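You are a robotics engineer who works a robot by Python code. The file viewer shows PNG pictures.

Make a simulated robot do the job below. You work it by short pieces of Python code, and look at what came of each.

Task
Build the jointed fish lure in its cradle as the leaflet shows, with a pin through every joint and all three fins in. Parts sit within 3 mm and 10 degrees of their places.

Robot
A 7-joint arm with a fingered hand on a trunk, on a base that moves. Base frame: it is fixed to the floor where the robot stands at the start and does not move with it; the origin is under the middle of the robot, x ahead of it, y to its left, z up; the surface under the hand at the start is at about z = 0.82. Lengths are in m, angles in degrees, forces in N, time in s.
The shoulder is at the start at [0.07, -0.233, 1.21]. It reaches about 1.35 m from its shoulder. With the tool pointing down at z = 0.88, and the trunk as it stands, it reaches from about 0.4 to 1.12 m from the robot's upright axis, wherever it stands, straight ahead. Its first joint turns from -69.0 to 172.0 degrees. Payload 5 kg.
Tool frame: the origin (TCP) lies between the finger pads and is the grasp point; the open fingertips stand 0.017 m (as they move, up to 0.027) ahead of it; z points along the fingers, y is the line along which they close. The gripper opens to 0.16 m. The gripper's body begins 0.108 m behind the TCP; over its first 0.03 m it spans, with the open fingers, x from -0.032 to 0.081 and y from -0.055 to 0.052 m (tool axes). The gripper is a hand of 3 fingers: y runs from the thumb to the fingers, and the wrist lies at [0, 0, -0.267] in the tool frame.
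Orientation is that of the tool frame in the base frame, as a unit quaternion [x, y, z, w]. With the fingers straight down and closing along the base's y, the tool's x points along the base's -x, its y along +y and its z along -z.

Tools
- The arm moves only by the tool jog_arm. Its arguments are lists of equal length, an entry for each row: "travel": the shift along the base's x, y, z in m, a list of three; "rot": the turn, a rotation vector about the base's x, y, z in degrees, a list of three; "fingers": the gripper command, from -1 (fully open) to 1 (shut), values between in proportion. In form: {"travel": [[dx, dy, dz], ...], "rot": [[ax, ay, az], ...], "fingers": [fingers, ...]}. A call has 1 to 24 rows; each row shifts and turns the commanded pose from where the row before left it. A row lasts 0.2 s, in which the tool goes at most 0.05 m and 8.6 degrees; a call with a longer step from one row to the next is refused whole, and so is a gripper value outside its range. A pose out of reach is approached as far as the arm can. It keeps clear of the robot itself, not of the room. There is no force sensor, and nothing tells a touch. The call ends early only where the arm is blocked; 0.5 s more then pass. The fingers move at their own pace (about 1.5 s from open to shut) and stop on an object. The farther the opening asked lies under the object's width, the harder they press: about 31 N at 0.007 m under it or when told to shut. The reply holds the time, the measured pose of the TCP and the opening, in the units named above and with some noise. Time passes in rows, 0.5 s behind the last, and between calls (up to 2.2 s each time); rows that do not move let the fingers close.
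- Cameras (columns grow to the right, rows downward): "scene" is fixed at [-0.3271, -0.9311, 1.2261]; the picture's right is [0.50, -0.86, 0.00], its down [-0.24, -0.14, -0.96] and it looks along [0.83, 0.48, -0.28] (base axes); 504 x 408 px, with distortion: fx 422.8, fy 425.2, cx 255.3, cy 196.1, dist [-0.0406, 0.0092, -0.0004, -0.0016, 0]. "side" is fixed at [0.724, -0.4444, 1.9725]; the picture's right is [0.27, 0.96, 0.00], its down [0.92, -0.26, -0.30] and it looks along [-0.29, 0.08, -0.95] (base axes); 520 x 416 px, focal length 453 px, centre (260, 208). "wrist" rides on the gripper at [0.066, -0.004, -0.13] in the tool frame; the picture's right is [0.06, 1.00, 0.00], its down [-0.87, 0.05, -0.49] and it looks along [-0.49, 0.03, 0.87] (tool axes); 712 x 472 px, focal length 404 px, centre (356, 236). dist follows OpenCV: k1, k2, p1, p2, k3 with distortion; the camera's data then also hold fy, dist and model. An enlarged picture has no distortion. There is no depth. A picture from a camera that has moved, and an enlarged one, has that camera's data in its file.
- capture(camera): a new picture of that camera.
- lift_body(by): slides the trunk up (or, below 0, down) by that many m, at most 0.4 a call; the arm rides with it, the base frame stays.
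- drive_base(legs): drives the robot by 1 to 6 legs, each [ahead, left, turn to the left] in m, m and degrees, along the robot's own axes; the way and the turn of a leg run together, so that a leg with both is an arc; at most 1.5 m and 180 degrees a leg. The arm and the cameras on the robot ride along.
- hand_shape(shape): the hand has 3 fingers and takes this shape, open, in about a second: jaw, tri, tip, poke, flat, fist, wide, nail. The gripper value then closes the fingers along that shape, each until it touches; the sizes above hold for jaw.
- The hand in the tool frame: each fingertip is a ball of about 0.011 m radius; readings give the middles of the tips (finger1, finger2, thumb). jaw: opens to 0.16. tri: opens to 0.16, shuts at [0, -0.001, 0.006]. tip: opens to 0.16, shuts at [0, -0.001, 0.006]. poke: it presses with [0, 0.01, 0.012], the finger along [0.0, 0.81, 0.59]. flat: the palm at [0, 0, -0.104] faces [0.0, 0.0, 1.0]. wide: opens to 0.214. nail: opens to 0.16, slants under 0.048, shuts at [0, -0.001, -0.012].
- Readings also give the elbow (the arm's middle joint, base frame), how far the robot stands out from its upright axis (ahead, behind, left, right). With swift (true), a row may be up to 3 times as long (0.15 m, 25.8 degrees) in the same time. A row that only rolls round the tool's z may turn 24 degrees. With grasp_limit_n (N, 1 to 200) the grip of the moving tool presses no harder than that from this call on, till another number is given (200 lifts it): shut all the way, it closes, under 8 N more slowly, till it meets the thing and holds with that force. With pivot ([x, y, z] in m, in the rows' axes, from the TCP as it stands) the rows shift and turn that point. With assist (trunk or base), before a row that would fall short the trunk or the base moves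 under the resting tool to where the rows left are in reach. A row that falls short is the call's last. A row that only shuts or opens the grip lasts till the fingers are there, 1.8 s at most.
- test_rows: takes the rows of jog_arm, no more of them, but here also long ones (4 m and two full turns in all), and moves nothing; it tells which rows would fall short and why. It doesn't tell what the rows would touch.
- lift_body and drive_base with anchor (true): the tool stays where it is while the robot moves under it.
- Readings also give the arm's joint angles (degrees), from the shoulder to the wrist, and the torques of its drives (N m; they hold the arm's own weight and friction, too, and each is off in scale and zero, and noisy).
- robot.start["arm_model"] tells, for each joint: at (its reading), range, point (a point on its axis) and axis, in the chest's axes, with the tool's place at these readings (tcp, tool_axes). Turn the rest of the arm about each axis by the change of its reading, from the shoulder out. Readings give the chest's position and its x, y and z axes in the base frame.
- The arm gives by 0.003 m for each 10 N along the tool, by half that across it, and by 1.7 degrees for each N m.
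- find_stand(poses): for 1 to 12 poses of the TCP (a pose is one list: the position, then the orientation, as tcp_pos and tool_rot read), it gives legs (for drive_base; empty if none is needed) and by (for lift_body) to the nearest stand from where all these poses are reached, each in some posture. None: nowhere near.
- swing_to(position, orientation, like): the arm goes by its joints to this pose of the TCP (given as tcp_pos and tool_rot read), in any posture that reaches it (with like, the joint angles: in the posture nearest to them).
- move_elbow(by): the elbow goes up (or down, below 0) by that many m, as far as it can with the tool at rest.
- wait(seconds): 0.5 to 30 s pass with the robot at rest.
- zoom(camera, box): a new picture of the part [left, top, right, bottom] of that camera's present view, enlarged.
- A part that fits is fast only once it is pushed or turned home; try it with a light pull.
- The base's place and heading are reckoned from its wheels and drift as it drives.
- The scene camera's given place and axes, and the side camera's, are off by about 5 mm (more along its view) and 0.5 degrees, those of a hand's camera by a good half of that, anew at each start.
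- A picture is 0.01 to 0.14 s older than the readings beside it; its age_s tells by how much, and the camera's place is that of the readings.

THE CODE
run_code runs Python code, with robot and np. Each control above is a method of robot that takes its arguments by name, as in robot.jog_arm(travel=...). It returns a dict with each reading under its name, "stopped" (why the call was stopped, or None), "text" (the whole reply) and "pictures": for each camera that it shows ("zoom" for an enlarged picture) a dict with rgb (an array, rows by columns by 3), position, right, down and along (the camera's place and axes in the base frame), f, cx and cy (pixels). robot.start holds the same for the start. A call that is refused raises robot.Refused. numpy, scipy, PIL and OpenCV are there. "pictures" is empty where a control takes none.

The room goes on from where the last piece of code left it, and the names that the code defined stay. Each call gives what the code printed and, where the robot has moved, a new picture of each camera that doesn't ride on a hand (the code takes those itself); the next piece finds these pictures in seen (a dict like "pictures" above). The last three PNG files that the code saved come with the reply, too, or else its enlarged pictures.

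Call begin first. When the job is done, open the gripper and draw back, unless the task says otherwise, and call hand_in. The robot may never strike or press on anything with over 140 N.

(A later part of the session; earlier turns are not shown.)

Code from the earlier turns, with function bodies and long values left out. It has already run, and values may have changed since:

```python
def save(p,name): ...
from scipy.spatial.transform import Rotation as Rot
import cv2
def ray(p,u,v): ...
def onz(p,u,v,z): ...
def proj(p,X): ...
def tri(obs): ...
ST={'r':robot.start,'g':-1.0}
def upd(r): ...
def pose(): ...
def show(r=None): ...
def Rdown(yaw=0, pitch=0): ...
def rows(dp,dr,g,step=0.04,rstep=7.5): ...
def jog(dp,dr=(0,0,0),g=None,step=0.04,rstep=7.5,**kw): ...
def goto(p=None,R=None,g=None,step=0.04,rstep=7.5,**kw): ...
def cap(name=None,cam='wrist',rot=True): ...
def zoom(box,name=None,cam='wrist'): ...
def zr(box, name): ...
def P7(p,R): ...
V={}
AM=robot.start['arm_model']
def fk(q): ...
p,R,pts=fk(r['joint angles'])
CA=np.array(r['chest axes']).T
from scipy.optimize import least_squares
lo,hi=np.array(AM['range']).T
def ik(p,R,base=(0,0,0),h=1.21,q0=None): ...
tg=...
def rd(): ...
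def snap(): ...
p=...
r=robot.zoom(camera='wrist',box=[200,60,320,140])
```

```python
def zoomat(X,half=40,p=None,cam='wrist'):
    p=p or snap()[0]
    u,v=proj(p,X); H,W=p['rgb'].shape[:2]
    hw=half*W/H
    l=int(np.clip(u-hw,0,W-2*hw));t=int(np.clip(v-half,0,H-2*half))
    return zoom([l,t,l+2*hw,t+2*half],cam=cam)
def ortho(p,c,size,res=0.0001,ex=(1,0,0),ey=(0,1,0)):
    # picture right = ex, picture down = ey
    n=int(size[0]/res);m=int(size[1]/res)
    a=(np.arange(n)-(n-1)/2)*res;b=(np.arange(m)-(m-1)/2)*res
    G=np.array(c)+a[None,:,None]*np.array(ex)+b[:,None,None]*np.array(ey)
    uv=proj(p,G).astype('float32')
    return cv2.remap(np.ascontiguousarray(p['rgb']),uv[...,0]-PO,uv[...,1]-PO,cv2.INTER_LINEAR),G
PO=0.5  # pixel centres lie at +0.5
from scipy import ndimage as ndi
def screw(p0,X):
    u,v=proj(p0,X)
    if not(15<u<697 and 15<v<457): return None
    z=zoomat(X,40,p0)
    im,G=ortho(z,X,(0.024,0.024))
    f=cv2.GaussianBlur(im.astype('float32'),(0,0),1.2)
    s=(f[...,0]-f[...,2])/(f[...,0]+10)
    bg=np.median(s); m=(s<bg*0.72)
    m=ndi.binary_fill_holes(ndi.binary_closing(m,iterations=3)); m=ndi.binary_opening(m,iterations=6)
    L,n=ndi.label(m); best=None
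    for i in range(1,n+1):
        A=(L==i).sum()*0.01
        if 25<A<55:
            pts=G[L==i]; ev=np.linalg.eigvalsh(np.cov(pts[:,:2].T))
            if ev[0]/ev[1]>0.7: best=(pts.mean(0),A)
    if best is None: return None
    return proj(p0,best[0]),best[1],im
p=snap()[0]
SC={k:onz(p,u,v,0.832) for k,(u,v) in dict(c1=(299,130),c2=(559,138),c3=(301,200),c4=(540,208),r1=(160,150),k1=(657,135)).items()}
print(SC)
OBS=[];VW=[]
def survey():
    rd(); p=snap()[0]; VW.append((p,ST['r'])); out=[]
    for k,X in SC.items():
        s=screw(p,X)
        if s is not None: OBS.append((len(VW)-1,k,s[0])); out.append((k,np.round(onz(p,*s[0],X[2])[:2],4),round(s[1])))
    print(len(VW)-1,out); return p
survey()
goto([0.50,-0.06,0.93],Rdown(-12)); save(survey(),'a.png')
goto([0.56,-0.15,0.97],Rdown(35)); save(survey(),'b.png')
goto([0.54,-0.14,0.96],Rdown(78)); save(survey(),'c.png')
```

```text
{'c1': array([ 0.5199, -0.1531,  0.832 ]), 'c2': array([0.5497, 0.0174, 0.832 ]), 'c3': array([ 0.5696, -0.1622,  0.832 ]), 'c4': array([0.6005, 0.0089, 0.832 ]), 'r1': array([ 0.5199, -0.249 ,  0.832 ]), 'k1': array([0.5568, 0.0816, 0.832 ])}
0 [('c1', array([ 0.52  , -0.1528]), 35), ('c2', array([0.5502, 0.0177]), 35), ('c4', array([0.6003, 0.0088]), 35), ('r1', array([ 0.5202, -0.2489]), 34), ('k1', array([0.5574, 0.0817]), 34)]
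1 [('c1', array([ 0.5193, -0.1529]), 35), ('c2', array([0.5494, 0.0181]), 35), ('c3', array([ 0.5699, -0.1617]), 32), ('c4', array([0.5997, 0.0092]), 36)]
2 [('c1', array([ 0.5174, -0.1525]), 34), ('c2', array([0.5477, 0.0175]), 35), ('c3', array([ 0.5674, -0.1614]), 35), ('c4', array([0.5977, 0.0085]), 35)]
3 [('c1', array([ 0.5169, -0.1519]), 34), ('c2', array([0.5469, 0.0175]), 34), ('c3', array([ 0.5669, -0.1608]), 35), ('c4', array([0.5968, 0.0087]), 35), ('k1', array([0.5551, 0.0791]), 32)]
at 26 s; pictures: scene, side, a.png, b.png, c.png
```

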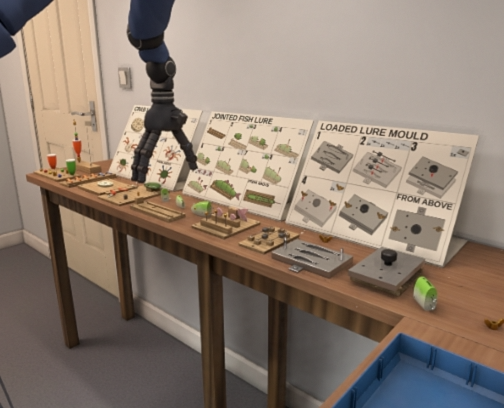

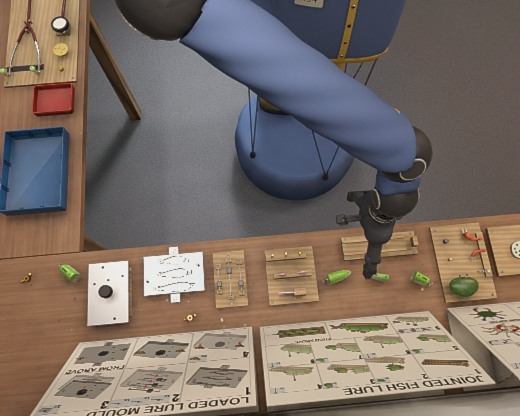

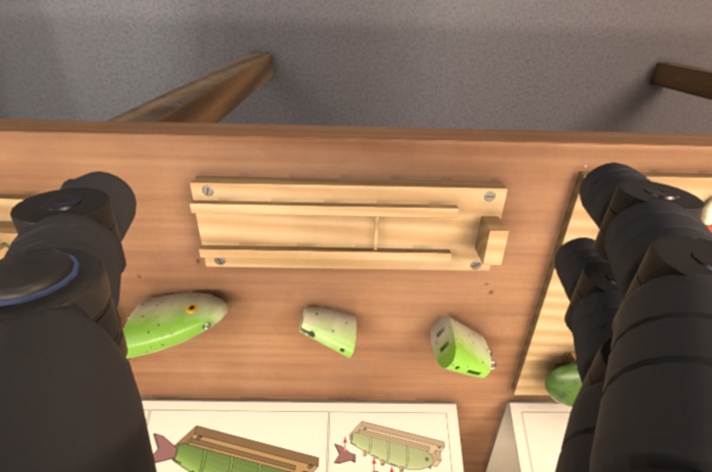

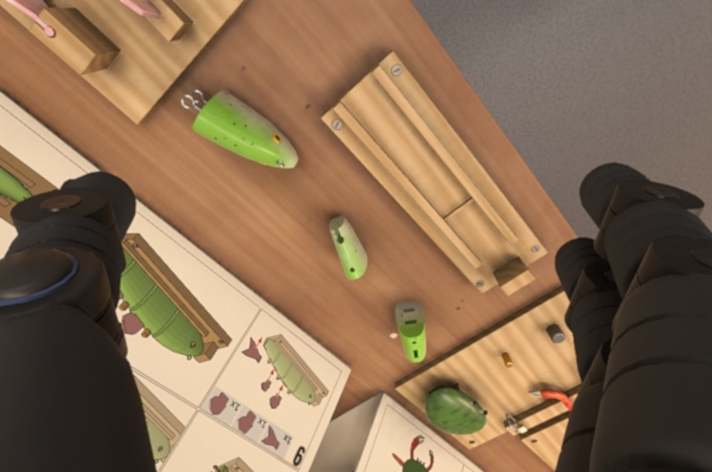

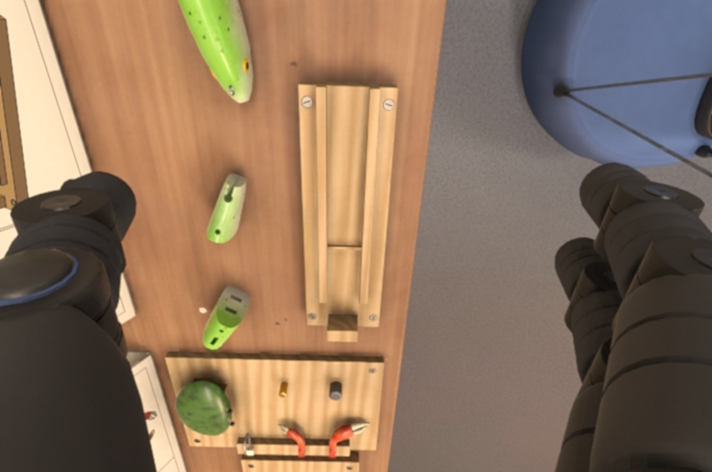

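```python
pb=V['b']
SC['r2']=onz(pb,279,275,0.832)+(SC['r1']-onz(pb,426,132,0.832))
goto([0.56,-0.07,0.92],Rdown(78)); survey()
goto([0.55,-0.22,0.93],Rdown(78)); save(survey(),'a.png')
goto([0.55,-0.33,0.97],Rdown(78)); save(survey(),'b.png')
goto([0.53,-0.15,0.98],Rdown(120)); survey()
goto([0.56,-0.08,0.98],Rdown(165)); survey()
goto([0.56,-0.12,0.97],Rdown(78,20)); survey()
goto([0.55,-0.1,0.97],Rdown(78,-15)); survey()
goto([0.53,-0.28,0.96],Rdown(-12,0)); save(survey(),'c.png')
show()
```

```text
4 [('c2', array([0.5463, 0.0171]), 35), ('c4', array([0.5965, 0.0082]), 36), ('k1', array([0.555 , 0.0797]), 33)]
5 [('c1', array([ 0.5172, -0.1493]), 35), ('c2', array([0.5476, 0.0208]), 34), ('c3', array([ 0.5675, -0.1583]), 36), ('c4', array([0.5978, 0.0118]), 35), ('r1', array([ 0.5186, -0.2487]), 34)]
6 [('c1', array([ 0.5163, -0.149 ]), 34), ('c2', array([0.5464, 0.0202]), 33), ('c3', array([ 0.5663, -0.1579]), 35), ('c4', array([0.5963, 0.0113]), 34), ('r1', array([ 0.5177, -0.2492]), 33), ('r2', array([ 0.621 , -0.3772]), 34)]
7 [('c1', array([ 0.518 , -0.1515]), 34), ('c2', array([0.5485, 0.0178]), 34), ('c3', array([ 0.5679, -0.1604]), 34), ('c4', array([0.5983, 0.009 ]), 35), ('k1', array([0.5575, 0.0799]), 32)]
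8 [('c1', array([ 0.516 , -0.1543]), 35), ('c2', array([0.5465, 0.0159]), 35), ('c3', array([ 0.566 , -0.1633]), 36), ('c4', array([0.5965, 0.007 ]), 35), ('r1', array([ 0.5185, -0.2504]), 35), ('k1', array([0.5563, 0.08  ]), 33)]
9 [('c2', array([0.5471, 0.0162]), 34), ('c4', array([0.5971, 0.0074]), 35), ('k1', array([0.5555, 0.0772]), 31)]
10 [('c1', array([ 0.517 , -0.1524]), 34), ('c2', array([0.5473, 0.017 ]), 34), ('c3', array([ 0.567 , -0.1613]), 35), ('c4', array([0.5972, 0.0081]), 35), ('k1', array([0.556, 0.08 ]), 32)]
11 [('c1', array([ 0.5171, -0.1507]), 34), ('c3', array([ 0.5671, -0.1597]), 35), ('r1', array([ 0.5172, -0.2493]), 34), ('r2', array([ 0.6202, -0.3773]), 33)]
t 44.3 tcp [0.5313, -0.2807, 0.9584] x [-0.9788  0.2048  0.0064] z [-0.0056  0.0046 -1.    ] w 0.16 tips [[0.0155, 0.0907, 0.0063], [-0.0144, 0.0907, 0.0063], [0.0, -0.0929, 0.0046]] q [117.7, 26.7, -113.7, 112.0, -70.9, 19.0, 80.5]
at 44 s; pictures: scene, side, a.png, b.png, c.png
```

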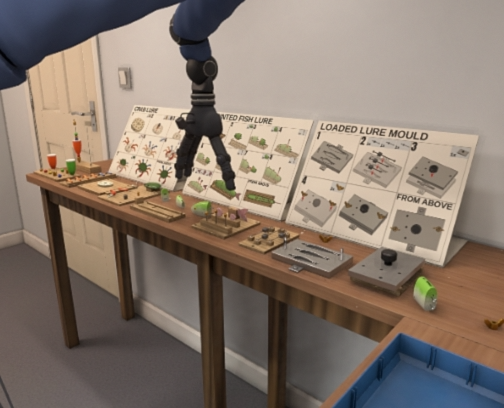

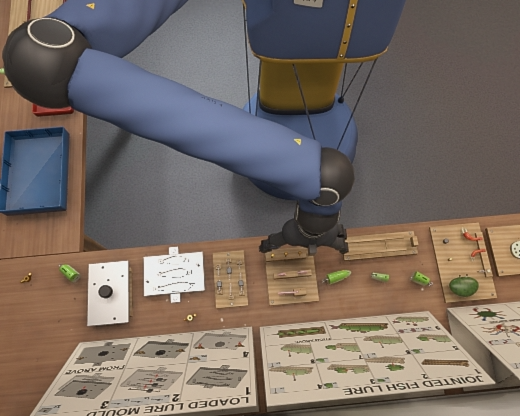

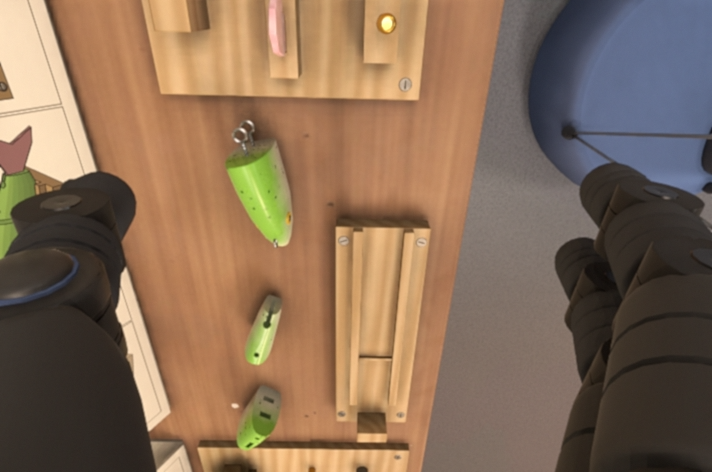

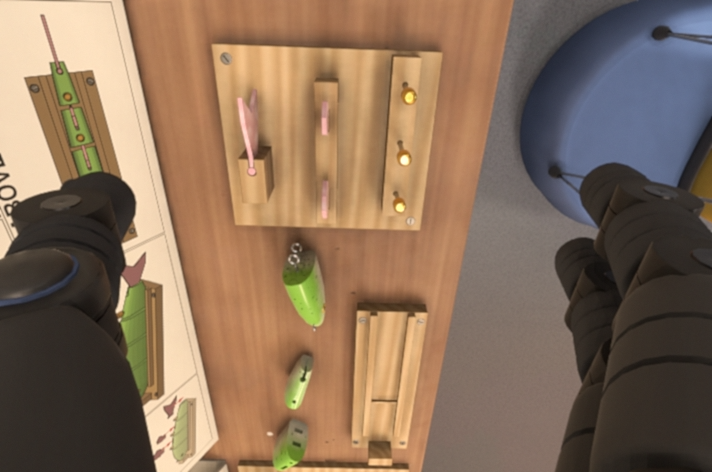

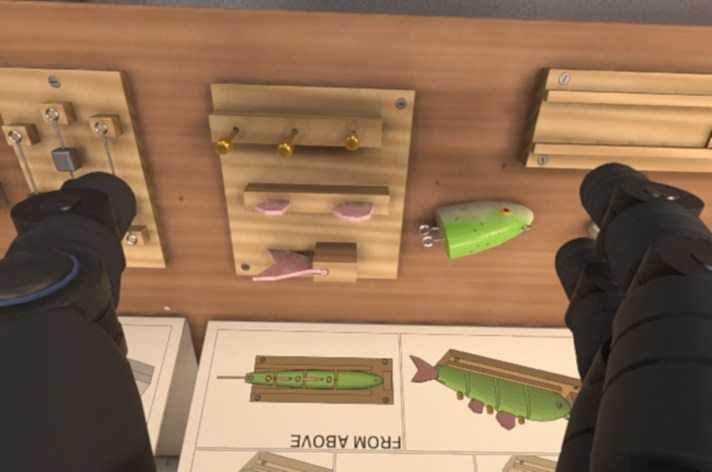

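```python
def camR(p):
    M=np.array([p['right'],p['down'],p['along']]).T; U,_,Vt=np.linalg.svd(M); return U@Vt
# nominal camera in tool
Rs=[];ts=[]
for p,r in VW:
    Rt=Rot.from_quat(r['tool_rot']); Rs.append(Rt.inv()*Rot.from_matrix(camR(p))); ts.append(Rt.inv().apply(np.array(p['position'])-r['tcp_pos']))
RC0=Rot.concatenate(Rs).mean().as_matrix(); TC0=np.mean(ts,0); print(RC0,TC0,np.std(ts,0))
def toolpose(p):
    Rt=camR(p)@RC0.T; return np.array(p['position'])-Rt@TC0,Rt
keys=list(SC)
def mkcam(p,Rw,tw):
    q=dict(p); q['position']=tw; q['right'],q['down'],q['along']=Rw.T; return q
def ba(sp=0.001,sr=0.1,fitf=False):
    nv=len(VW)
    def un(x):
        return x[:3],x[3:6],x[6],x[7:7+3*len(keys)].reshape(-1,3),x[7+3*len(keys):].reshape(nv,6)
    def f(x):
        dt,dr,df,P,D=un(x); cams=[]
        for i,(p,r) in enumerate(VW):
            t,R=toolpose(p); t=t+D[i,:3]; R=Rot.from_rotvec(D[i,3:],degrees=True).as_matrix()@R
            c=mkcam(p,R@Rot.from_rotvec(dr,degrees=True).as_matrix()@RC0,t+R@(TC0+dt)); c['f']=p['f']*(1+df); cams.append(c)
        e=[(proj(cams[i],P[keys.index(k)])-uv)/0.15 for i,k,uv in OBS]
        return np.r_[np.ravel(e),(D[:,:3]/sp).ravel(),(D[:,3:]/sr).ravel(),dt/0.003,dr/0.3,df/(0.01 if fitf else 1e-5),(P[:4,2]-P[:4,2].mean())/0.0001]
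    x0=np.r_[np.zeros(7),np.ravel([SC[k] for k in keys]),np.zeros(6*nv)]
    s=least_squares(f,x0,x_scale='jac'); C=np.linalg.inv(s.jac.T@s.jac)
    dt,dr,df,P,D=un(s.x)
    print('dt',dt*1000,'dr',dr,'df',df,'sd',np.sqrt(np.diag(C))[:7]*[1e3,1e3,1e3,1,1,1,1],'rms px',np.std(s.fun[:2*len(OBS)])*0.15)
    print(dict(zip(keys,P))); print(D*[1e3,1e3,1e3,1,1,1])
    return dt,dr,df,P,D
res=ba(); res2=ba(fitf=True)
```

```text
[[ 0.0626 -0.8688 -0.4911]
 [ 0.998   0.0546  0.0306]
 [ 0.0002 -0.4921  0.8706]] [ 0.0666 -0.0038 -0.1305] [0.0012 0.001  0.0007]
dt [ 0.3049 -0.0552  2.8093] dr [ 0.0192 -0.1647  0.1578] df -2.2871833779550496e-09 sd [0.5664 0.5167 1.9606 0.0604 0.0649 0.1682 0.    ] rms px 0.030185315865772736
{'c1': array([ 0.5177, -0.1523,  0.8336]), 'c2': array([0.5479, 0.015 , 0.8336]), 'c3': array([ 0.567 , -0.1612,  0.8337]), 'c4': array([0.5972, 0.0061, 0.8336]), 'r1': array([ 0.5185, -0.249 ,  0.8296]), 'k1': array([0.5567, 0.0806, 0.8295]), 'r2': array([ 0.6213, -0.3773,  0.8297])}
[[-1.3492  0.1115 -0.5199 -0.0305  0.0261 -0.0504]
 [ 0.2042 -1.2276 -0.5215  0.0465  0.0228 -0.1105]
 [-0.026   0.72   -0.0245 -0.0027  0.0016  0.0387]
 [ 0.2582 -0.0609  0.4706  0.025  -0.0019 -0.049 ]
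 [ 0.9679  0.3667  0.0583 -0.0117 -0.0168  0.0046]
 [-0.4204 -0.5708 -0.4939 -0.0016  0.0052  0.028 ]
 [ 0.1196 -0.2462  0.0312 -0.0306 -0.0083 -0.0215]
 [-0.9732 -0.7847  0.4775  0.0032  0.0327  0.0786]
 [ 0.4116  0.3611 -0.5294  0.013  -0.0071  0.0569]
 [ 0.0069  0.7721  0.2975  0.0216  0.0045 -0.0455]
 [-0.0237 -0.0789  0.5427  0.0322 -0.0019  0.0313]
 [ 0.8242  0.6375  0.2115  0.0131 -0.0254  0.0213]]
dt [ 0.2697 -0.0535  2.8419] dr [ 0.0195 -0.1625  0.158 ] df -0.00022962252212644065 sd [0.746  0.5171 2.0112 0.0606 0.0712 0.1683 0.0032] rms px 0.030074919776811565
{'c1': array([ 0.5177, -0.1523,  0.8336]), 'c2': array([0.5479, 0.015 , 0.8336]), 'c3': array([ 0.567 , -0.1612,  0.8337]), 'c4': array([0.5972, 0.0061, 0.8337]), 'r1': array([ 0.5185, -0.249 ,  0.8296]), 'k1': array([0.5567, 0.0806, 0.8295]), 'r2': array([ 0.6213, -0.3773,  0.8297])}
[[-1.3471  0.1103 -0.5197 -0.0297  0.0261 -0.0499]
 [ 0.2017 -1.2235 -0.5184  0.0468  0.0229 -0.1104]
 [-0.0253  0.7184 -0.0239 -0.0025  0.0013  0.0377]
 [ 0.257  -0.0632  0.472   0.0251 -0.0021 -0.0489]
 [ 0.9683  0.3677  0.0603 -0.0116 -0.0168  0.0044]
 [-0.4209 -0.5772 -0.4905 -0.0025  0.0052  0.0278]
 [ 0.1192 -0.243   0.0197 -0.0312 -0.0081 -0.022 ]
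 [-0.9748 -0.7857  0.4766  0.003   0.0328  0.0797]
 [ 0.4114  0.3614 -0.5292  0.0132 -0.007   0.0568]
 [ 0.0086  0.7814  0.2976  0.022   0.0044 -0.0459]
 [-0.0242 -0.0802  0.544   0.0325 -0.002   0.0312]
 [ 0.8261  0.6335  0.2113  0.0125 -0.0254  0.0219]]
at 44 s; pictures: none, as the robot has not moved
```

```python
dt,dr,df,P,D=res
for i,(p,r) in enumerate(VW):
    t,R=toolpose(p)
    a,b,_=fk(r['joint angles']);CA=np.array(r['chest axes']).T; pf=CA@a+r['chest position']
    print(i,'tcp-cam',(np.array(r['tcp_pos'])-t)*1000,'true-cam',D[i,:3]*1000,'fk-cam',(pf-t)*1000,'rot',(Rot.from_quat(r['tool_rot'])*Rot.from_matrix(R).inv()).as_rotvec(degrees=True).round(2))
print(robot.start['text'][-600:])
```

```text
0 tcp-cam [-2.1079 -0.3547 -0.9099] true-cam [-1.3492  0.1115 -0.5199] fk-cam [-3.2741  3.6086  2.4171] rot [-0.16 -0.07  0.01]
1 tcp-cam [ 0.2825 -0.4041 -1.0152] true-cam [ 0.2042 -1.2276 -0.5215] fk-cam [-4.2862  1.361   4.4365] rot [-0.01  0.04  0.05]
2 tcp-cam [-0.4138  1.197   0.6598] true-cam [-0.026   0.72   -0.0245] fk-cam [-2.329   3.5842  3.9072] rot [0.04 0.13 0.05]
3 tcp-cam [ 0.3544 -0.4501  1.0004] true-cam [ 0.2582 -0.0609  0.4706] fk-cam [-3.2246  3.845   3.5931] rot [ 0.04  0.03 -0.08]
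4 tcp-cam [1.0398 0.3741 0.0594] true-cam [0.9679 0.3667 0.0583] fk-cam [-2.9418  2.9022  3.2034] rot [-0.05  0.06 -0.06]
5 tcp-cam [ 0.5265 -1.4084 -0.8739] true-cam [-0.4204 -0.5708 -0.4939] fk-cam [-3.7079  2.5182  3.0335] rot [ 0.08  0.09 -0.02]
6 tcp-cam [ 0.6557 -1.3437  0.8432] true-cam [ 0.1196 -0.2462  0.0312] fk-cam [-2.5497  1.8165  4.472 ] rot [-0.1   0.04 -0.03]
7 tcp-cam [-2.3654 -1.9369  0.2326] true-cam [-0.9732 -0.7847  0.4775] fk-cam [-5.9458  1.0264  5.6242] rot [0.04 0.17 0.11]
8 tcp-cam [-0.5811  0.7012 -0.0038] true-cam [ 0.4116  0.3611 -0.5294] fk-cam [-3.1026  2.371   2.8095] rot [ 0.07 -0.1   0.11]
9 tcp-cam [-0.8212 -0.1165  0.4052] true-cam [0.0069 0.7721 0.2975] fk-cam [-4.6643  3.4824  4.3807] rot [ 0.01 -0.04 -0.19]
10 tcp-cam [ 0.3102  0.7321 -0.2705] true-cam [-0.0237 -0.0789  0.5427] fk-cam [-4.0399  2.3197  4.7538] rot [ 0.01 -0.02  0.03]
11 tcp-cam [ 2.4969 -0.636  -0.423 ] true-cam [0.8242 0.6375 0.2115] fk-cam [-2.2933  2.673   4.3208] rot [-0.07 -0.01  0.01]
clock: 0.0
tcp_pos: [0.6806, 0.1404, 1.104]
tool_rot: [0.0, 1.0, 0.001, 0.0]
grip_width: 0.1599
shape: jaw
fingertips: [[0.0151, 0.0902, 0.0067], [-0.0151, 0.0899, 0.0074], [0.0, -0.0929, 0.0046]]
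joint angles: [119.4, 8.2, -97.2, 96.8, -83.7, 28.3, 88.4]
joint torques: [51.16, 6.03, 14.55, -2.9, 0.29, 0.04, 0.05]
elbow: [0.5603, -0.2752, 1.4775]
trunk travel left (down, up): [-0.6, 0.34]
robot x, y, heading: [0.0015, 0.0004, 0.0]
stands out: [0.732, 0.28, 0.28, 0.347]
chest position: [0.0062, -0.001, 1.2101]
chest axes: [[1.0, 0.0, -0.0047], [0.0, 1.0, 0.0016], [0.0047, -0.0016, 1.0]]
at 44 s; pictures: none, as the robot has not moved
```

```python
RC=Rot.from_rotvec(dr,degrees=True).as_matrix()@RC0; TC=TC0+dt
SC={k:P[i] for i,k in enumerate(keys)}
CO=np.mean([SC[k] for k in('c1','c2','c3','c4')],0)
U=(SC['c2']-SC['c1']+SC['c4']-SC['c3']);U[2]=0;U/=np.linalg.norm(U);Z=np.array([0,0,1.]);W=np.cross(Z,U)  # W points to the robot
YAW=np.degrees(np.arctan2(U[1],U[0]));print(CO,U,W,YAW)
def C(u,w,z): return np.array([CO[0],CO[1],0])+u*U+w*W+z*Z
def toC(X):
    X=np.asarray(X)-[CO[0],CO[1],0]; return np.stack([X@U,X@W,X@Z],-1)
class View:
    def __init__(s,loc=True,wait=True,use=None,quiet=False):
        if wait: rd()
        s.r=ST['r']; p=snap()[0]; s.raw=p
        t,R=toolpose(p); t=(t+np.array(s.r['tcp_pos']))/2; s.t0=t;s.R0=R
        s.set(t,R); s.obs=[]
        if loc:
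            for k in (use or SC):
                X=SC[k]; o=screw(s.p,X)
                if o is not None: s.obs.append((k,o[0]))
            s.solve(quiet)
    def solve(s,quiet=False):
        for it in range(3):
            def f(x):
                s.set(s.t0+x[:3]*1e-3,Rot.from_rotvec(x[3:],degrees=True).as_matrix()@s.R0)
                e=[(proj(s.p,SC[k])-uv)/0.08 for k,uv in s.obs]
                return np.r_[np.ravel(e),x[:3]/0.55,x[3:]/0.07]
            o=least_squares(f,np.zeros(6),loss='soft_l1'); e=f(o.x)[:-6].reshape(-1,2)*0.08
            if len(e)>1 and np.abs(e).max()>0.35: s.obs.pop(int(np.abs(e).max(1).argmax()))
            else: break
        if not quiet: print('view',[k for k,_ in s.obs],'corr',o.x.round(2),'res',np.abs(e).max().round(2) if len(e) else None,'tcp(u,w,z)',(toC(s.t)*1000).round(2))
    def set(s,t,R):
        s.t=t;s.R=R;s.p=mkcam(s.raw,R@RC,t+R@TC)
    def fix(s,z): return mkcam(z,s.R@RC,s.t+s.R@TC)
    def zoom(s,X,half=40,name=None):
        z=s.fix(zoomat(X,half,s.p))
        if name: save(z,name)
        return z
    def box(s,b,name=None): return s.fix(zoom(b,name))
    def tool(s,X): return (np.asarray(X)-s.t)@s.R
    def world(s,x): return s.t+np.asarray(x)@s.R.T
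goto([0.45,-0.30,0.93],Rdown(YAW-90,22)); v1=View(); save(v1.p,'a.png'); show()
Z1={}
Z1['pins']=v1.zoom([0.525,-0.31,0.855],75,'b.png')
Z1['fins']=v1.zoom([0.59,-0.32,0.85],75,'c.png')
```

```text
[ 0.5575 -0.0731  0.8337] [0.1777 0.9841 0.    ] [-0.9841  0.1777  0.    ] 79.76298968233267
view ['c1', 'r1', 'r2'] corr [ 2.41 -0.69 -2.2  -0.08 -0.08 -0.19] res 0.16 tcp(u,w,z) [-242.17   64.52  928.59]
t 45.9 tcp [0.4486, -0.2994, 0.9307] x [-0.9086  0.1688 -0.3821] z [ 0.3756 -0.0701 -0.9241] w 0.16 tips [[0.0155, 0.0907, 0.0063], [-0.0144, 0.0907, 0.0063], [0.0, -0.0929, 0.0046]] q [119.4, 32.4, -116.1, 136.9, -68.8, -12.2, 96.9]
at 46 s; pictures: scene, side, a.png, b.png, c.png
```

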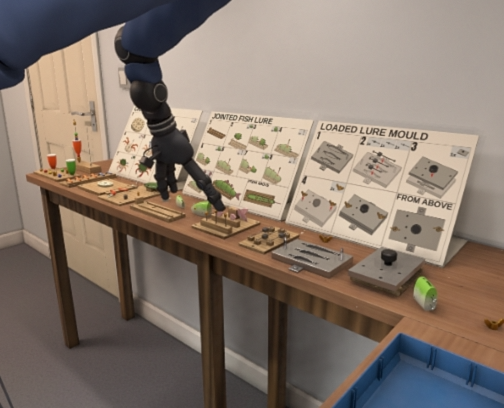

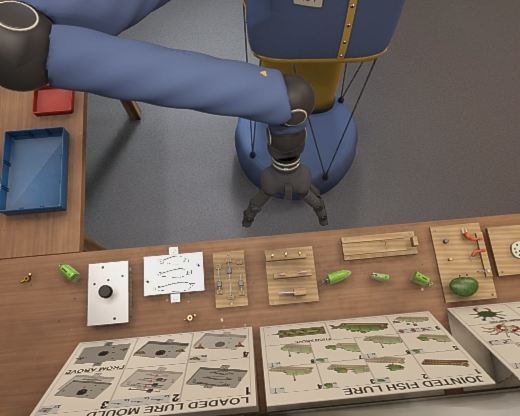

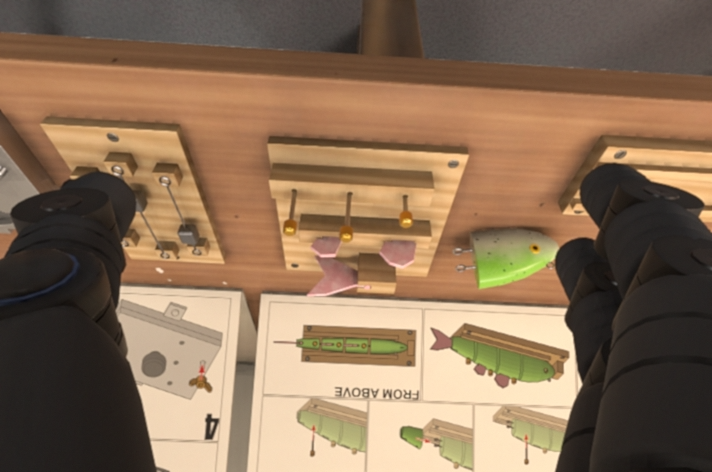

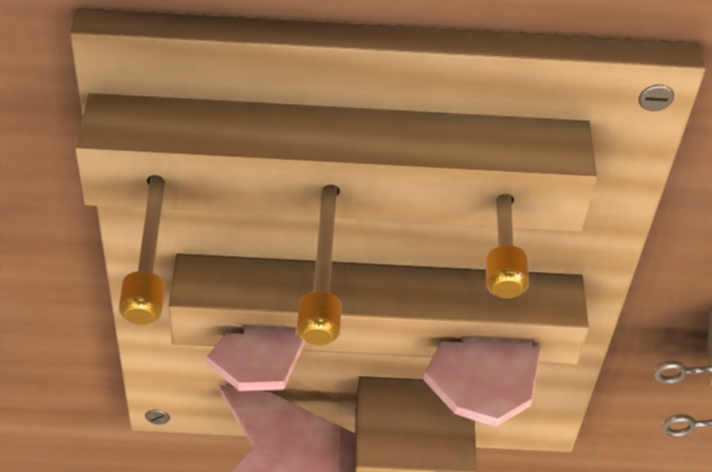

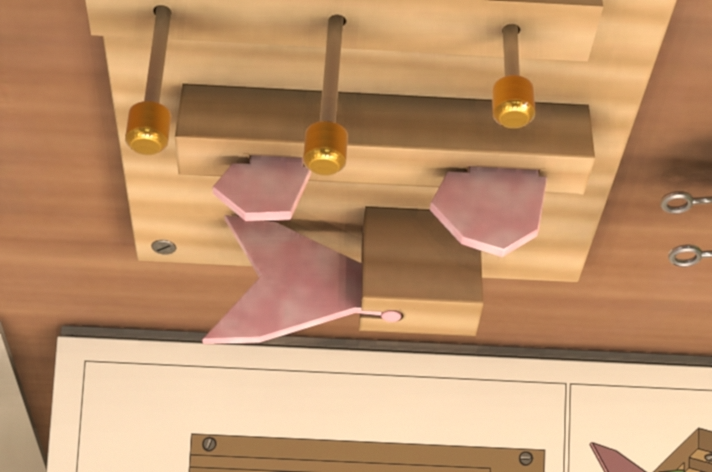

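```python
def addview(v):
    VW.append((v.raw,v.r))
    for k,X in SC.items():
        o=screw(v.p,X)
        if o is not None: OBS.append((len(VW)-1,k,o[0]))
addview(v1)
Z1['head']=v1.zoom([0.612,-0.205,0.845],45)
goto([0.50,-0.14,0.90],Rdown(YAW-90,22)); v2=View(); addview(v2); save(v2.p,'a.png')
Z2={}
Z2['tail']=v2.zoom([0.64,-0.10,0.84],40,'b.png');Z2['head']=v2.zoom([0.612,-0.205,0.845],50,'c.png');Z2['seg']=v2.zoom([0.672,-0.008,0.84],40)
Z2['cr1']=v2.zoom(C(-0.05,0,0.835),70);Z2['cr2']=v2.zoom(C(0.05,0,0.835),70)
goto([0.56,-0.0,0.95],Rdown(YAW-90,-20)); v3=View(); addview(v3)
goto([0.57,-0.05,0.95],Rdown(YAW,-28)); v4=View(); addview(v4)
Z4={'tail':v4.zoom([0.64,-0.10,0.84],40),'cr1':v4.zoom(C(-0.05,0,0.835),100),'cr2':v4.zoom(C(0.05,0,0.835),100),'seg':v4.zoom([0.672,-0.008,0.84],40),'head':v4.zoom([0.612,-0.205,0.845],60)}
```

```text
view ['c1', 'c2', 'r1'] corr [ 1.22 -0.91 -2.61  0.04 -0.02 -0.18] res 0.06 tcp(u,w,z) [-75.56  42.44 899.97]
view ['c1', 'c2', 'c4', 'k1'] corr [-0.67  0.63 -2.33  0.    0.01 -0.2 ] res 0.06 tcp(u,w,z) [ 71.94  12.52 946.25]
view ['c1', 'c2', 'c3', 'c4', 'k1'] corr [-0.44 -1.06 -2.94  0.14 -0.   -0.17] res 0.06 tcp(u,w,z) [ 22.97  -7.92 946.05]
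at 54 s; pictures: scene, side, a.png, b.png, c.png
```

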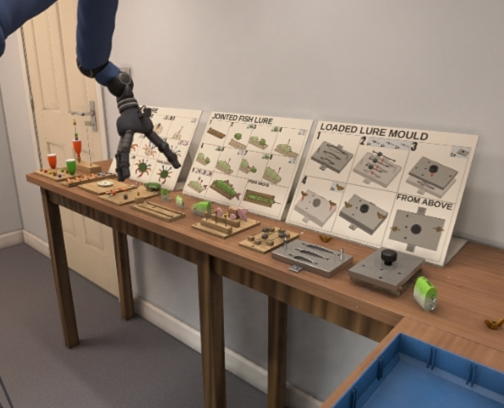

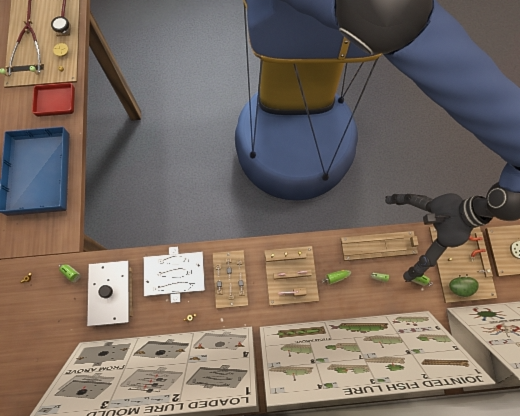

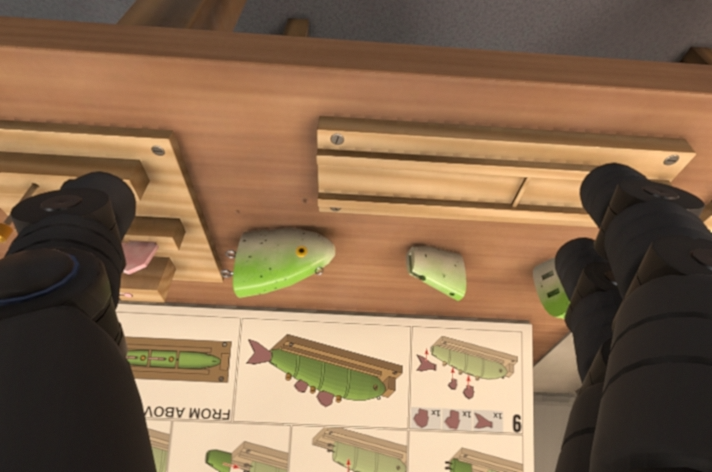

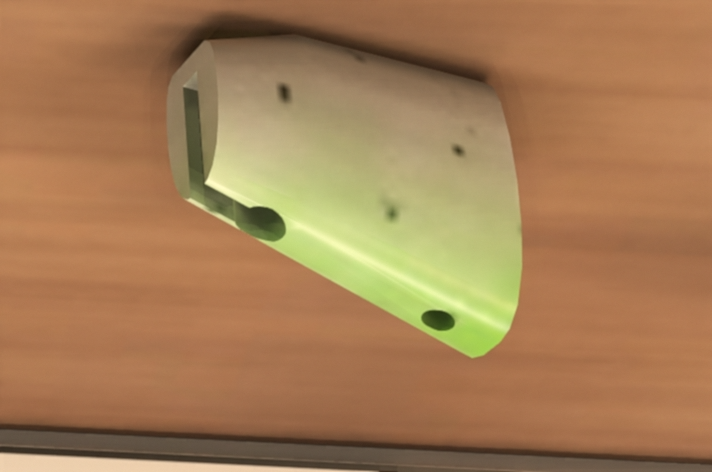

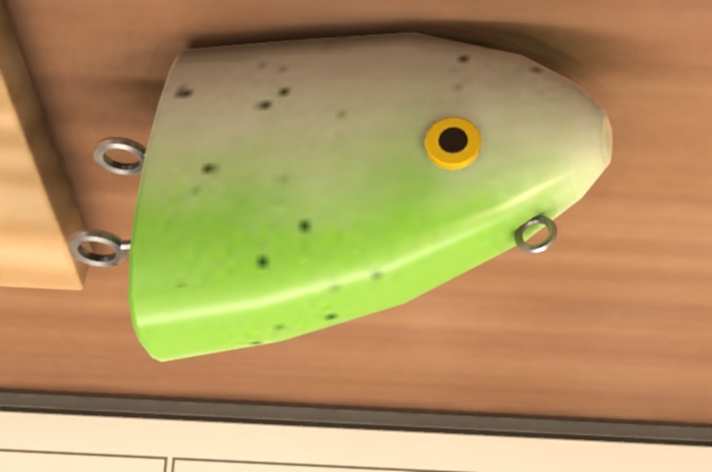

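```python
vs={12:v1,13:v2,14:v3,15:v4}
for j,(i,k,uv) in enumerate(OBS):
    if i in vs: OBS[j]=(i,k,proj(vs[i].raw,onz(vs[i].p,*uv,SC[k][2])))
_zoomat=zoomat
def zoomat(X,half=40,p=None,cam='wrist'):
    p=p or snap()[0]
    z=dict(_zoomat(X,half,p,cam))
    for k in('position','right','down','along'): z[k]=p[k]
    return z
def ba():
    nv=len(VW)
    T0=[]
    for p,r in VW:
        t,R=toolpose(p); T0.append(((t+np.array(r['tcp_pos']))/2,R))
    def un(x): return x[:3],x[3:6],x[6:6+3*len(keys)].reshape(-1,3),x[6+3*len(keys):].reshape(nv,6)
    def f(x):
        dt,dr,P,D=un(x); cams=[]
        for i,(p,r) in enumerate(VW):
            t,R=T0[i]; t=t+D[i,:3]; R=Rot.from_rotvec(D[i,3:],degrees=True).as_matrix()@R
            cams.append(mkcam(p,R@Rot.from_rotvec(dr,degrees=True).as_matrix()@RC0,t+R@(TC0+dt)))
        e=[(proj(cams[i],P[keys.index(k)])-uv)/0.07 for i,k,uv in OBS]
        return np.r_[np.ravel(e),(D[:,:3]/0.0005).ravel(),(D[:,3:]/0.06).ravel(),dt/0.003,dr/0.3,(P[:4,2]-P[:4,2].mean())/0.00003]
    x0=np.r_[np.zeros(6),np.ravel([SC[k] for k in keys]),np.zeros(6*nv)]
    s=least_squares(f,x0,x_scale='jac'); Cv=np.linalg.inv(s.jac.T@s.jac)
    dt,dr,P,D=un(s.x)
    print('dt',dt*1000,'dr',dr,'sd',np.sqrt(np.diag(Cv))[:6]*[1e3,1e3,1e3,1,1,1],'rms px',np.std(s.fun[:2*len(OBS)])*0.07)
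    print(dict(zip(keys,P))); print((D*[1e3,1e3,1e3,1,1,1]).round(2))
    return dt,dr,P,D,T0
def apply_ba():
    global RC,TC,SC,CO,U,W,YAW,BAV
    dt,dr,P,D,T0=ba()
    RC=Rot.from_rotvec(dr,degrees=True).as_matrix()@RC0; TC=TC0+dt
    SC={k:P[i] for i,k in enumerate(keys)}
    CO=np.mean([SC[k] for k in('c1','c2','c3','c4')],0)
    U=(SC['c2']-SC['c1']+SC['c4']-SC['c3']);U[2]=0;U/=np.linalg.norm(U);W=np.cross(Z,U);YAW=np.degrees(np.arctan2(U[1],U[0]))
    BAV=[(T0[i][0]+D[i,:3],Rot.from_rotvec(D[i,3:],degrees=True).as_matrix()@T0[i][1]) for i in range(len(VW))]
    print(CO,YAW,TC)
apply_ba()
for i,v in vs.items(): v.set(*BAV[i])
for v,ZZ in((v1,Z1),(v2,Z2),(v4,Z4)):
    for k in ZZ: ZZ[k]=v.fix(ZZ[k])
save(Z4['cr1'],'a.png');save(Z4['cr2'],'b.png');save(Z2['cr2'],'c.png')
```

```text
dt [ 0.4114 -0.1674  4.4831] dr [ 0.0101 -0.1644  0.1368] sd [0.2422 0.2243 0.6681 0.0263 0.0313 0.0692] rms px 0.025292198614776825
{'c1': array([ 0.5177, -0.1526,  0.8319]), 'c2': array([0.5479, 0.0149, 0.8319]), 'c3': array([ 0.567 , -0.1614,  0.8319]), 'c4': array([0.5971, 0.006 , 0.8319]), 'r1': array([ 0.5186, -0.2493,  0.8278]), 'k1': array([0.5566, 0.0805, 0.8278]), 'r2': array([ 0.6217, -0.3778,  0.8276])}
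[[-0.31  0.16  0.05 -0.05  0.   -0.04]
 [ 0.08 -1.19  0.08  0.05  0.04 -0.1 ]
 [ 0.19  0.02 -0.18 -0.02 -0.01  0.05]
 [ 0.06  0.    0.12  0.02  0.   -0.04]
 [ 0.4   0.14  0.07 -0.02 -0.01  0.02]
 [-0.65 -0.1   0.    0.01  0.01  0.04]
 [-0.11  0.05 -0.11 -0.05 -0.   -0.01]
 [ 0.08 -0.04  0.47  0.01  0.01  0.09]
 [ 0.61 -0.15 -0.4   0.01 -0.01  0.07]
 [ 0.2   0.24  0.07  0.01  0.   -0.06]
 [-0.12 -0.14  0.71  0.04 -0.    0.05]
 [-0.21  0.6   0.46  0.03 -0.    0.04]
 [ 0.6  -0.43 -0.16 -0.   -0.01 -0.04]
 [-0.14 -0.31 -0.36  0.01 -0.   -0.02]
 [-0.21  0.51 -0.36  0.02  0.01 -0.04]
 [-0.45  0.64 -0.46  0.04  0.01 -0.03]]
[ 0.5574 -0.0733  0.8319] 79.79495215520308 [ 0.067 -0.004 -0.126]
at 54 s; pictures: a.png, b.png, c.png
```

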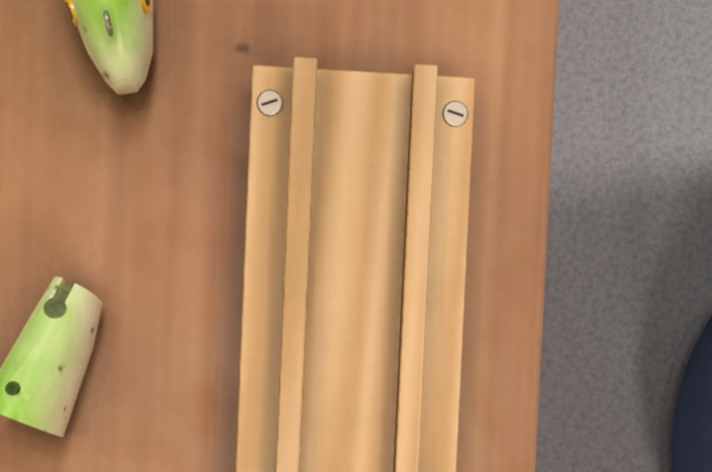

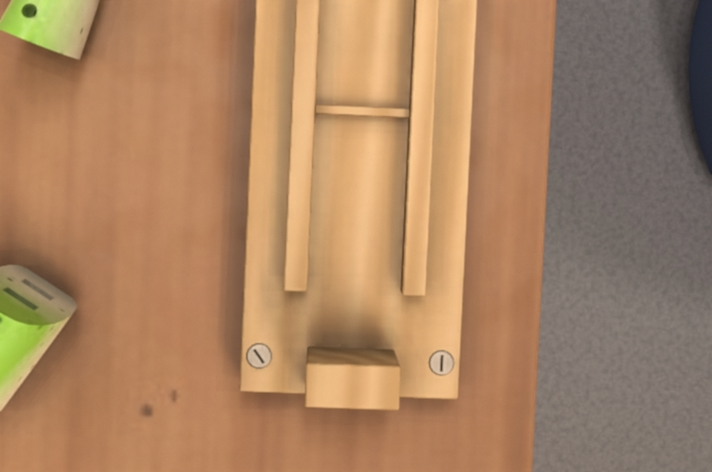

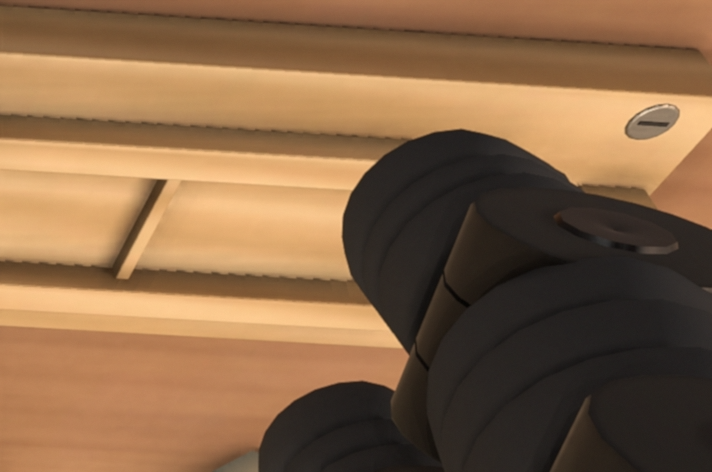

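```python
save(Z2['cr1'],'a.png');save(Z4['tail'],'b.png');save(Z4['head'],'c.png')
def oc(p,u,v,z): return (toC(onz(p,u,v,z))*1000).round(2)
def onplane(p,u,v,X0,n):
    o,d=ray(p,u,v); return o+d*((np.array(X0)-o)@n)/(d@n)
def ow(p,u,v,w): return (toC(onplane(p,u,v,C(0,w,0),W))*1000).round(2)
def ou(p,u,v,uu): return (toC(onplane(p,u,v,C(uu,0,0),U))*1000).round(2)
def tc(obs):
    X,e=tri(obs); print((toC(X)*1000).round(2),e); return X
for uv in [(241,391),(457,398),(308,347),(394,350)]: print(oc(Z4['cr2'],*uv,0.8315))
for uv in [(253,65),(475,78)]: print(oc(Z4['cr1'],*uv,0.8315))
print({k:(toC(X)*1000).round(2) for k,X in SC.items()})
```

```text
[ 95.01 -29.62 831.5 ]
[ 94.73  29.73 831.5 ]
[ 82.21 -11.86 831.5 ]
[ 82.12  11.74 831.5 ]
[-94.97 -30.01 831.5 ]
[-95.03  29.82 831.5 ]
{'c1': array([-85.08,  25.05, 831.88]), 'c2': array([ 85.08,  25.04, 831.89]), 'c3': array([-85.07, -25.05, 831.91]), 'c4': array([ 85.07, -25.04, 831.89]), 'r1': array([-180.16,    7.04,  827.84]), 'k1': array([151.2 ,  28.04, 827.81]), 'r2': array([-288.29, -117.16,  827.6 ])}
at 54 s; pictures: a.png, b.png, c.png
```

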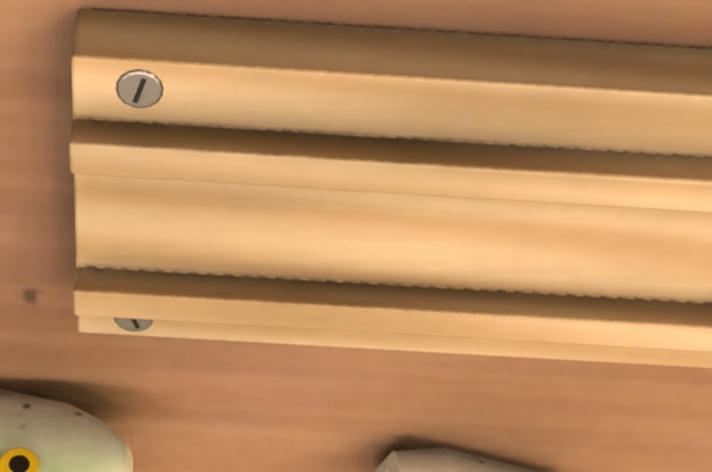

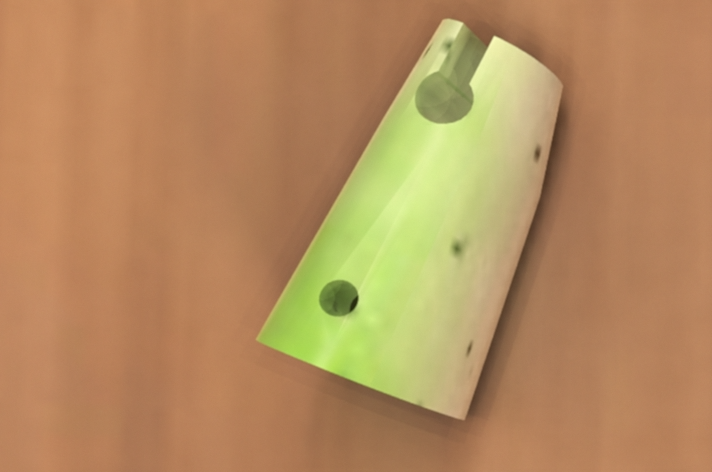

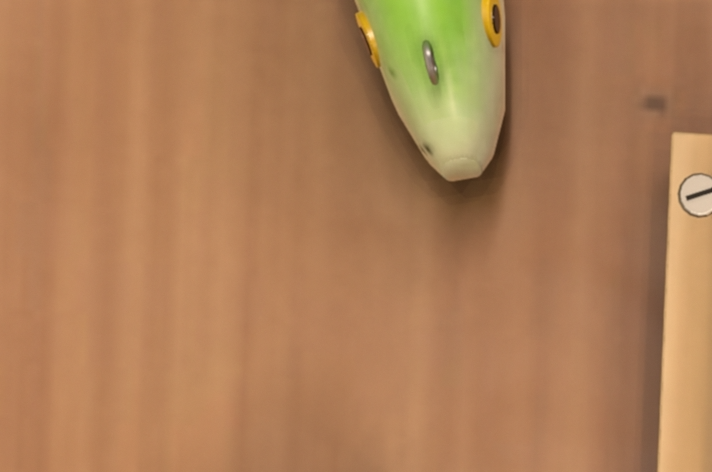

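```python
a,b=Z2['cr1'],Z4['cr1']
print('rail corners');tc([(a,70,142),(b,437,66)]);tc([(a,72,173),(b,415,65)]);tc([(a,75,290),(b,317,58)]);tc([(a,76,315),(b,294,57)])
tc([(a,72,56),(b,475,78)]);print('table',ow(a,79,9,0.030), 'rail foot',ow(a,73,120,0.019))
print('rib');tc([(Z2['cr2'],117,278),(Z4['cr2'],316,106)]);tc([(Z2['cr2'],129,278),(Z4['cr2'],316,112)])
for uv in [(285,291),(306,291),(404,295),(425,295)]: print(oc(Z4['cr2'],*uv,0.8385))
print('block',ou(Z4['cr2'],307,363,0.082),ou(Z4['cr2'],399,366,0.082))
print('tail');tc([(Z2['tail'],438,320),(Z4['tail'],339,298)]);tc([(Z2['tail'],260,223),(Z4['tail'],444,97)])
def lookfrom(X,h,yaw=None,pitch=-29.5):
    # camera straight above X at height h
    R=Rdown(YAW if yaw is None else yaw,pitch); t=np.array(X)+[0,0,h]-R.apply(TC); return t,R
t,R=lookfrom([0.612,-0.205,0.85],0.2,pitch=-15);print(t); goto(t,R); v5=View(); save(v5.p,'a.png')
Z5={'head':v5.zoom([0.612,-0.205,0.85],90,'b.png')}
t,R=lookfrom([0.64,-0.06,0.85],0.2,pitch=-15);print(t); goto(t,R); v6=View(); save(v6.p,'c.png'); show()
```

```text
rail corners
[-94.98  18.71 837.15] [array([ 0.1, -0.1]), array([-0. , -0.1])]
[-94.77  12.87 837.4 ] [array([ 0.1, -0.1]), array([-0. , -0.1])]
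[-94.88 -12.91 837.44] [array([-0.7,  0.4]), array([0.1, 0.6])]
[-94.78 -18.94 837.53] [array([-0.5,  0.3]), array([0.1, 0.4])]
[-95.02  29.84 831.44] [array([-0.3,  0.1]), array([0. , 0.2])]
table [-94.88  30.   820.28] rail foot [-94.94  19.   832.5 ]
rib
[ 16.37 -12.62 834.61] [array([ 0.4, -0.1]), array([-0.1, -0.2])]
[ 18.14 -12.45 834.71] [array([-0.8,  0.2]), array([0.2, 0.4])]
[ 65.95 -18.62 838.5 ]
[ 65.72 -13.05 838.5 ]
[ 65.73  13.09 838.5 ]
[ 65.51  18.7  838.5 ]
block [ 82.   -11.92 850.92] [ 82.    11.5  850.36]
tail
[ -3.3  -84.42 851.78] [array([ 0.1, -0. ]), array([-0.1, -0.1])]
[-25.   -76.69 844.76] [array([-0.,  0.]), array([0., 0.])]
[ 0.6138 -0.1727  0.911 ]
view ['c1', 'c3', 'c4'] corr [ 0.42  0.56 -0.49 -0.05  0.01  0.02] res 0.04 tcp(u,w,z) [-86.6  -72.73 911.21]
[ 0.6418 -0.0277  0.911 ]
view ['c2', 'c4', 'k1'] corr [0.31 0.63 0.27 0.03 0.   0.04] res 0.02 tcp(u,w,z) [ 60.39 -75.14 909.98]
t 58.2 tcp [0.6411, -0.0284, 0.91] x [-0.1731 -0.9502  0.259 ] z [-0.0455 -0.255  -0.9659] w 0.16 tips [[0.0155, 0.0907, 0.0063], [-0.0144, 0.0907, 0.0063], [0.0, -0.0929, 0.0046]] q [119.8, -15.2, -126.6, 81.6, -66.9, 34.3, -4.5]
at 58 s; pictures: scene, side, a.png, b.png, c.png
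```

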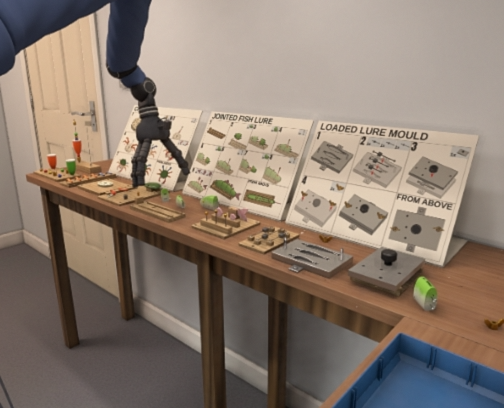

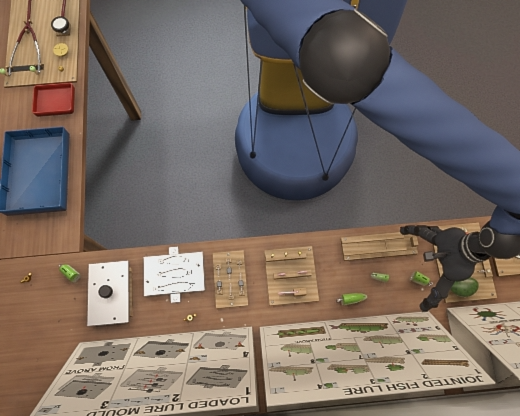

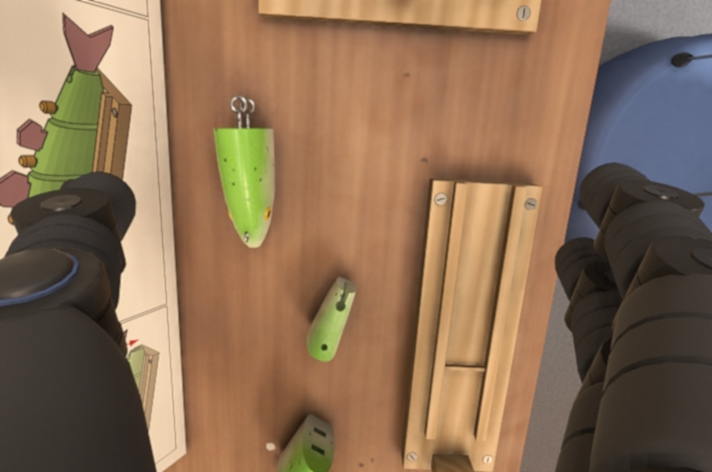

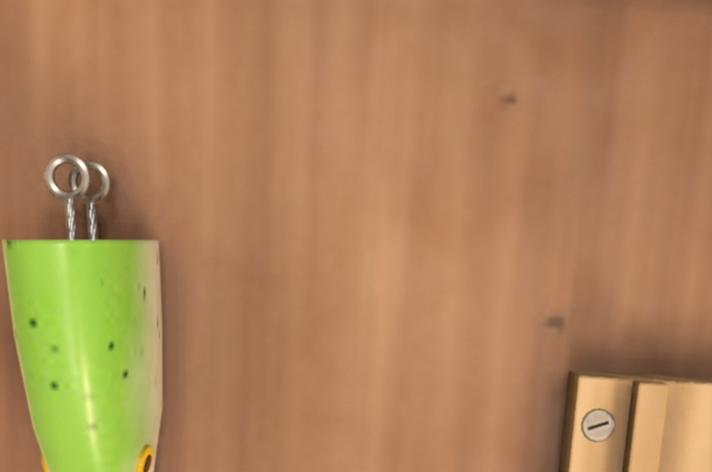

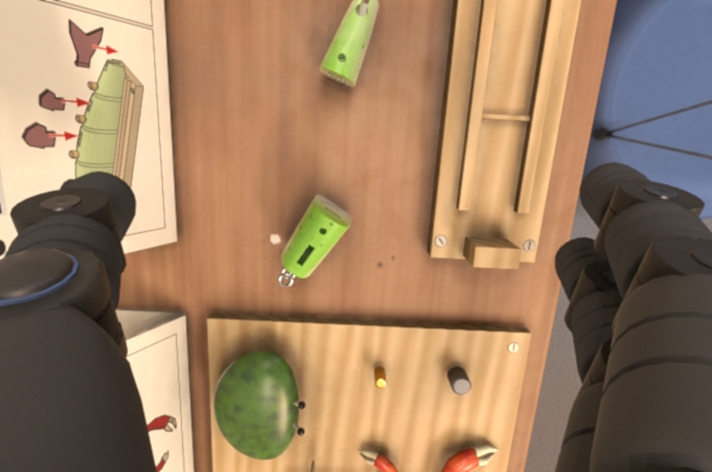

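```python
Z6={'seg':v6.zoom([0.672,-0.008,0.85],55,'a.png')}
print('leaflet edge',oc(v5.p,163,10,0.82),oc(v5.p,186,450,0.82),oc(v6.p,176,240,0.82))
print('head',oc(v5.p,246,128,0.86),oc(v5.p,255,247,0.84))
goto([0.55,-0.13,0.98],Rdown(YAW),g=0.5); rd();rd(); show()
p=cap('b.png')
s=robot.capture(camera='scene')['pictures']['scene']
z=zoomat(np.array(ST['r']['tcp_pos'])+[0,0,0.05],45,s,'scene'); save(z,'c.png')
```

```text
leaflet edge [-172.45 -175.09  820.  ] [  97.42 -176.46  820.  ] [  95.9  -177.03  820.  ]
head [-116.94 -123.68  860.  ] [ -54.86 -124.5   840.  ]
t 61.3 tcp [0.5505, -0.1292, 0.982] x [-0.176  -0.9844 -0.0002] z [ 0.0028 -0.0002 -1.    ] w 0.0409 tips [[0.0149, 0.0294, 0.0054], [-0.0156, 0.0299, 0.0062], [0.0003, -0.0316, 0.0054]] q [125.3, 10.0, -118.9, 107.8, -58.9, 26.3, 1.6]
at 61 s; pictures: scene, side, a.png, b.png, c.png
```

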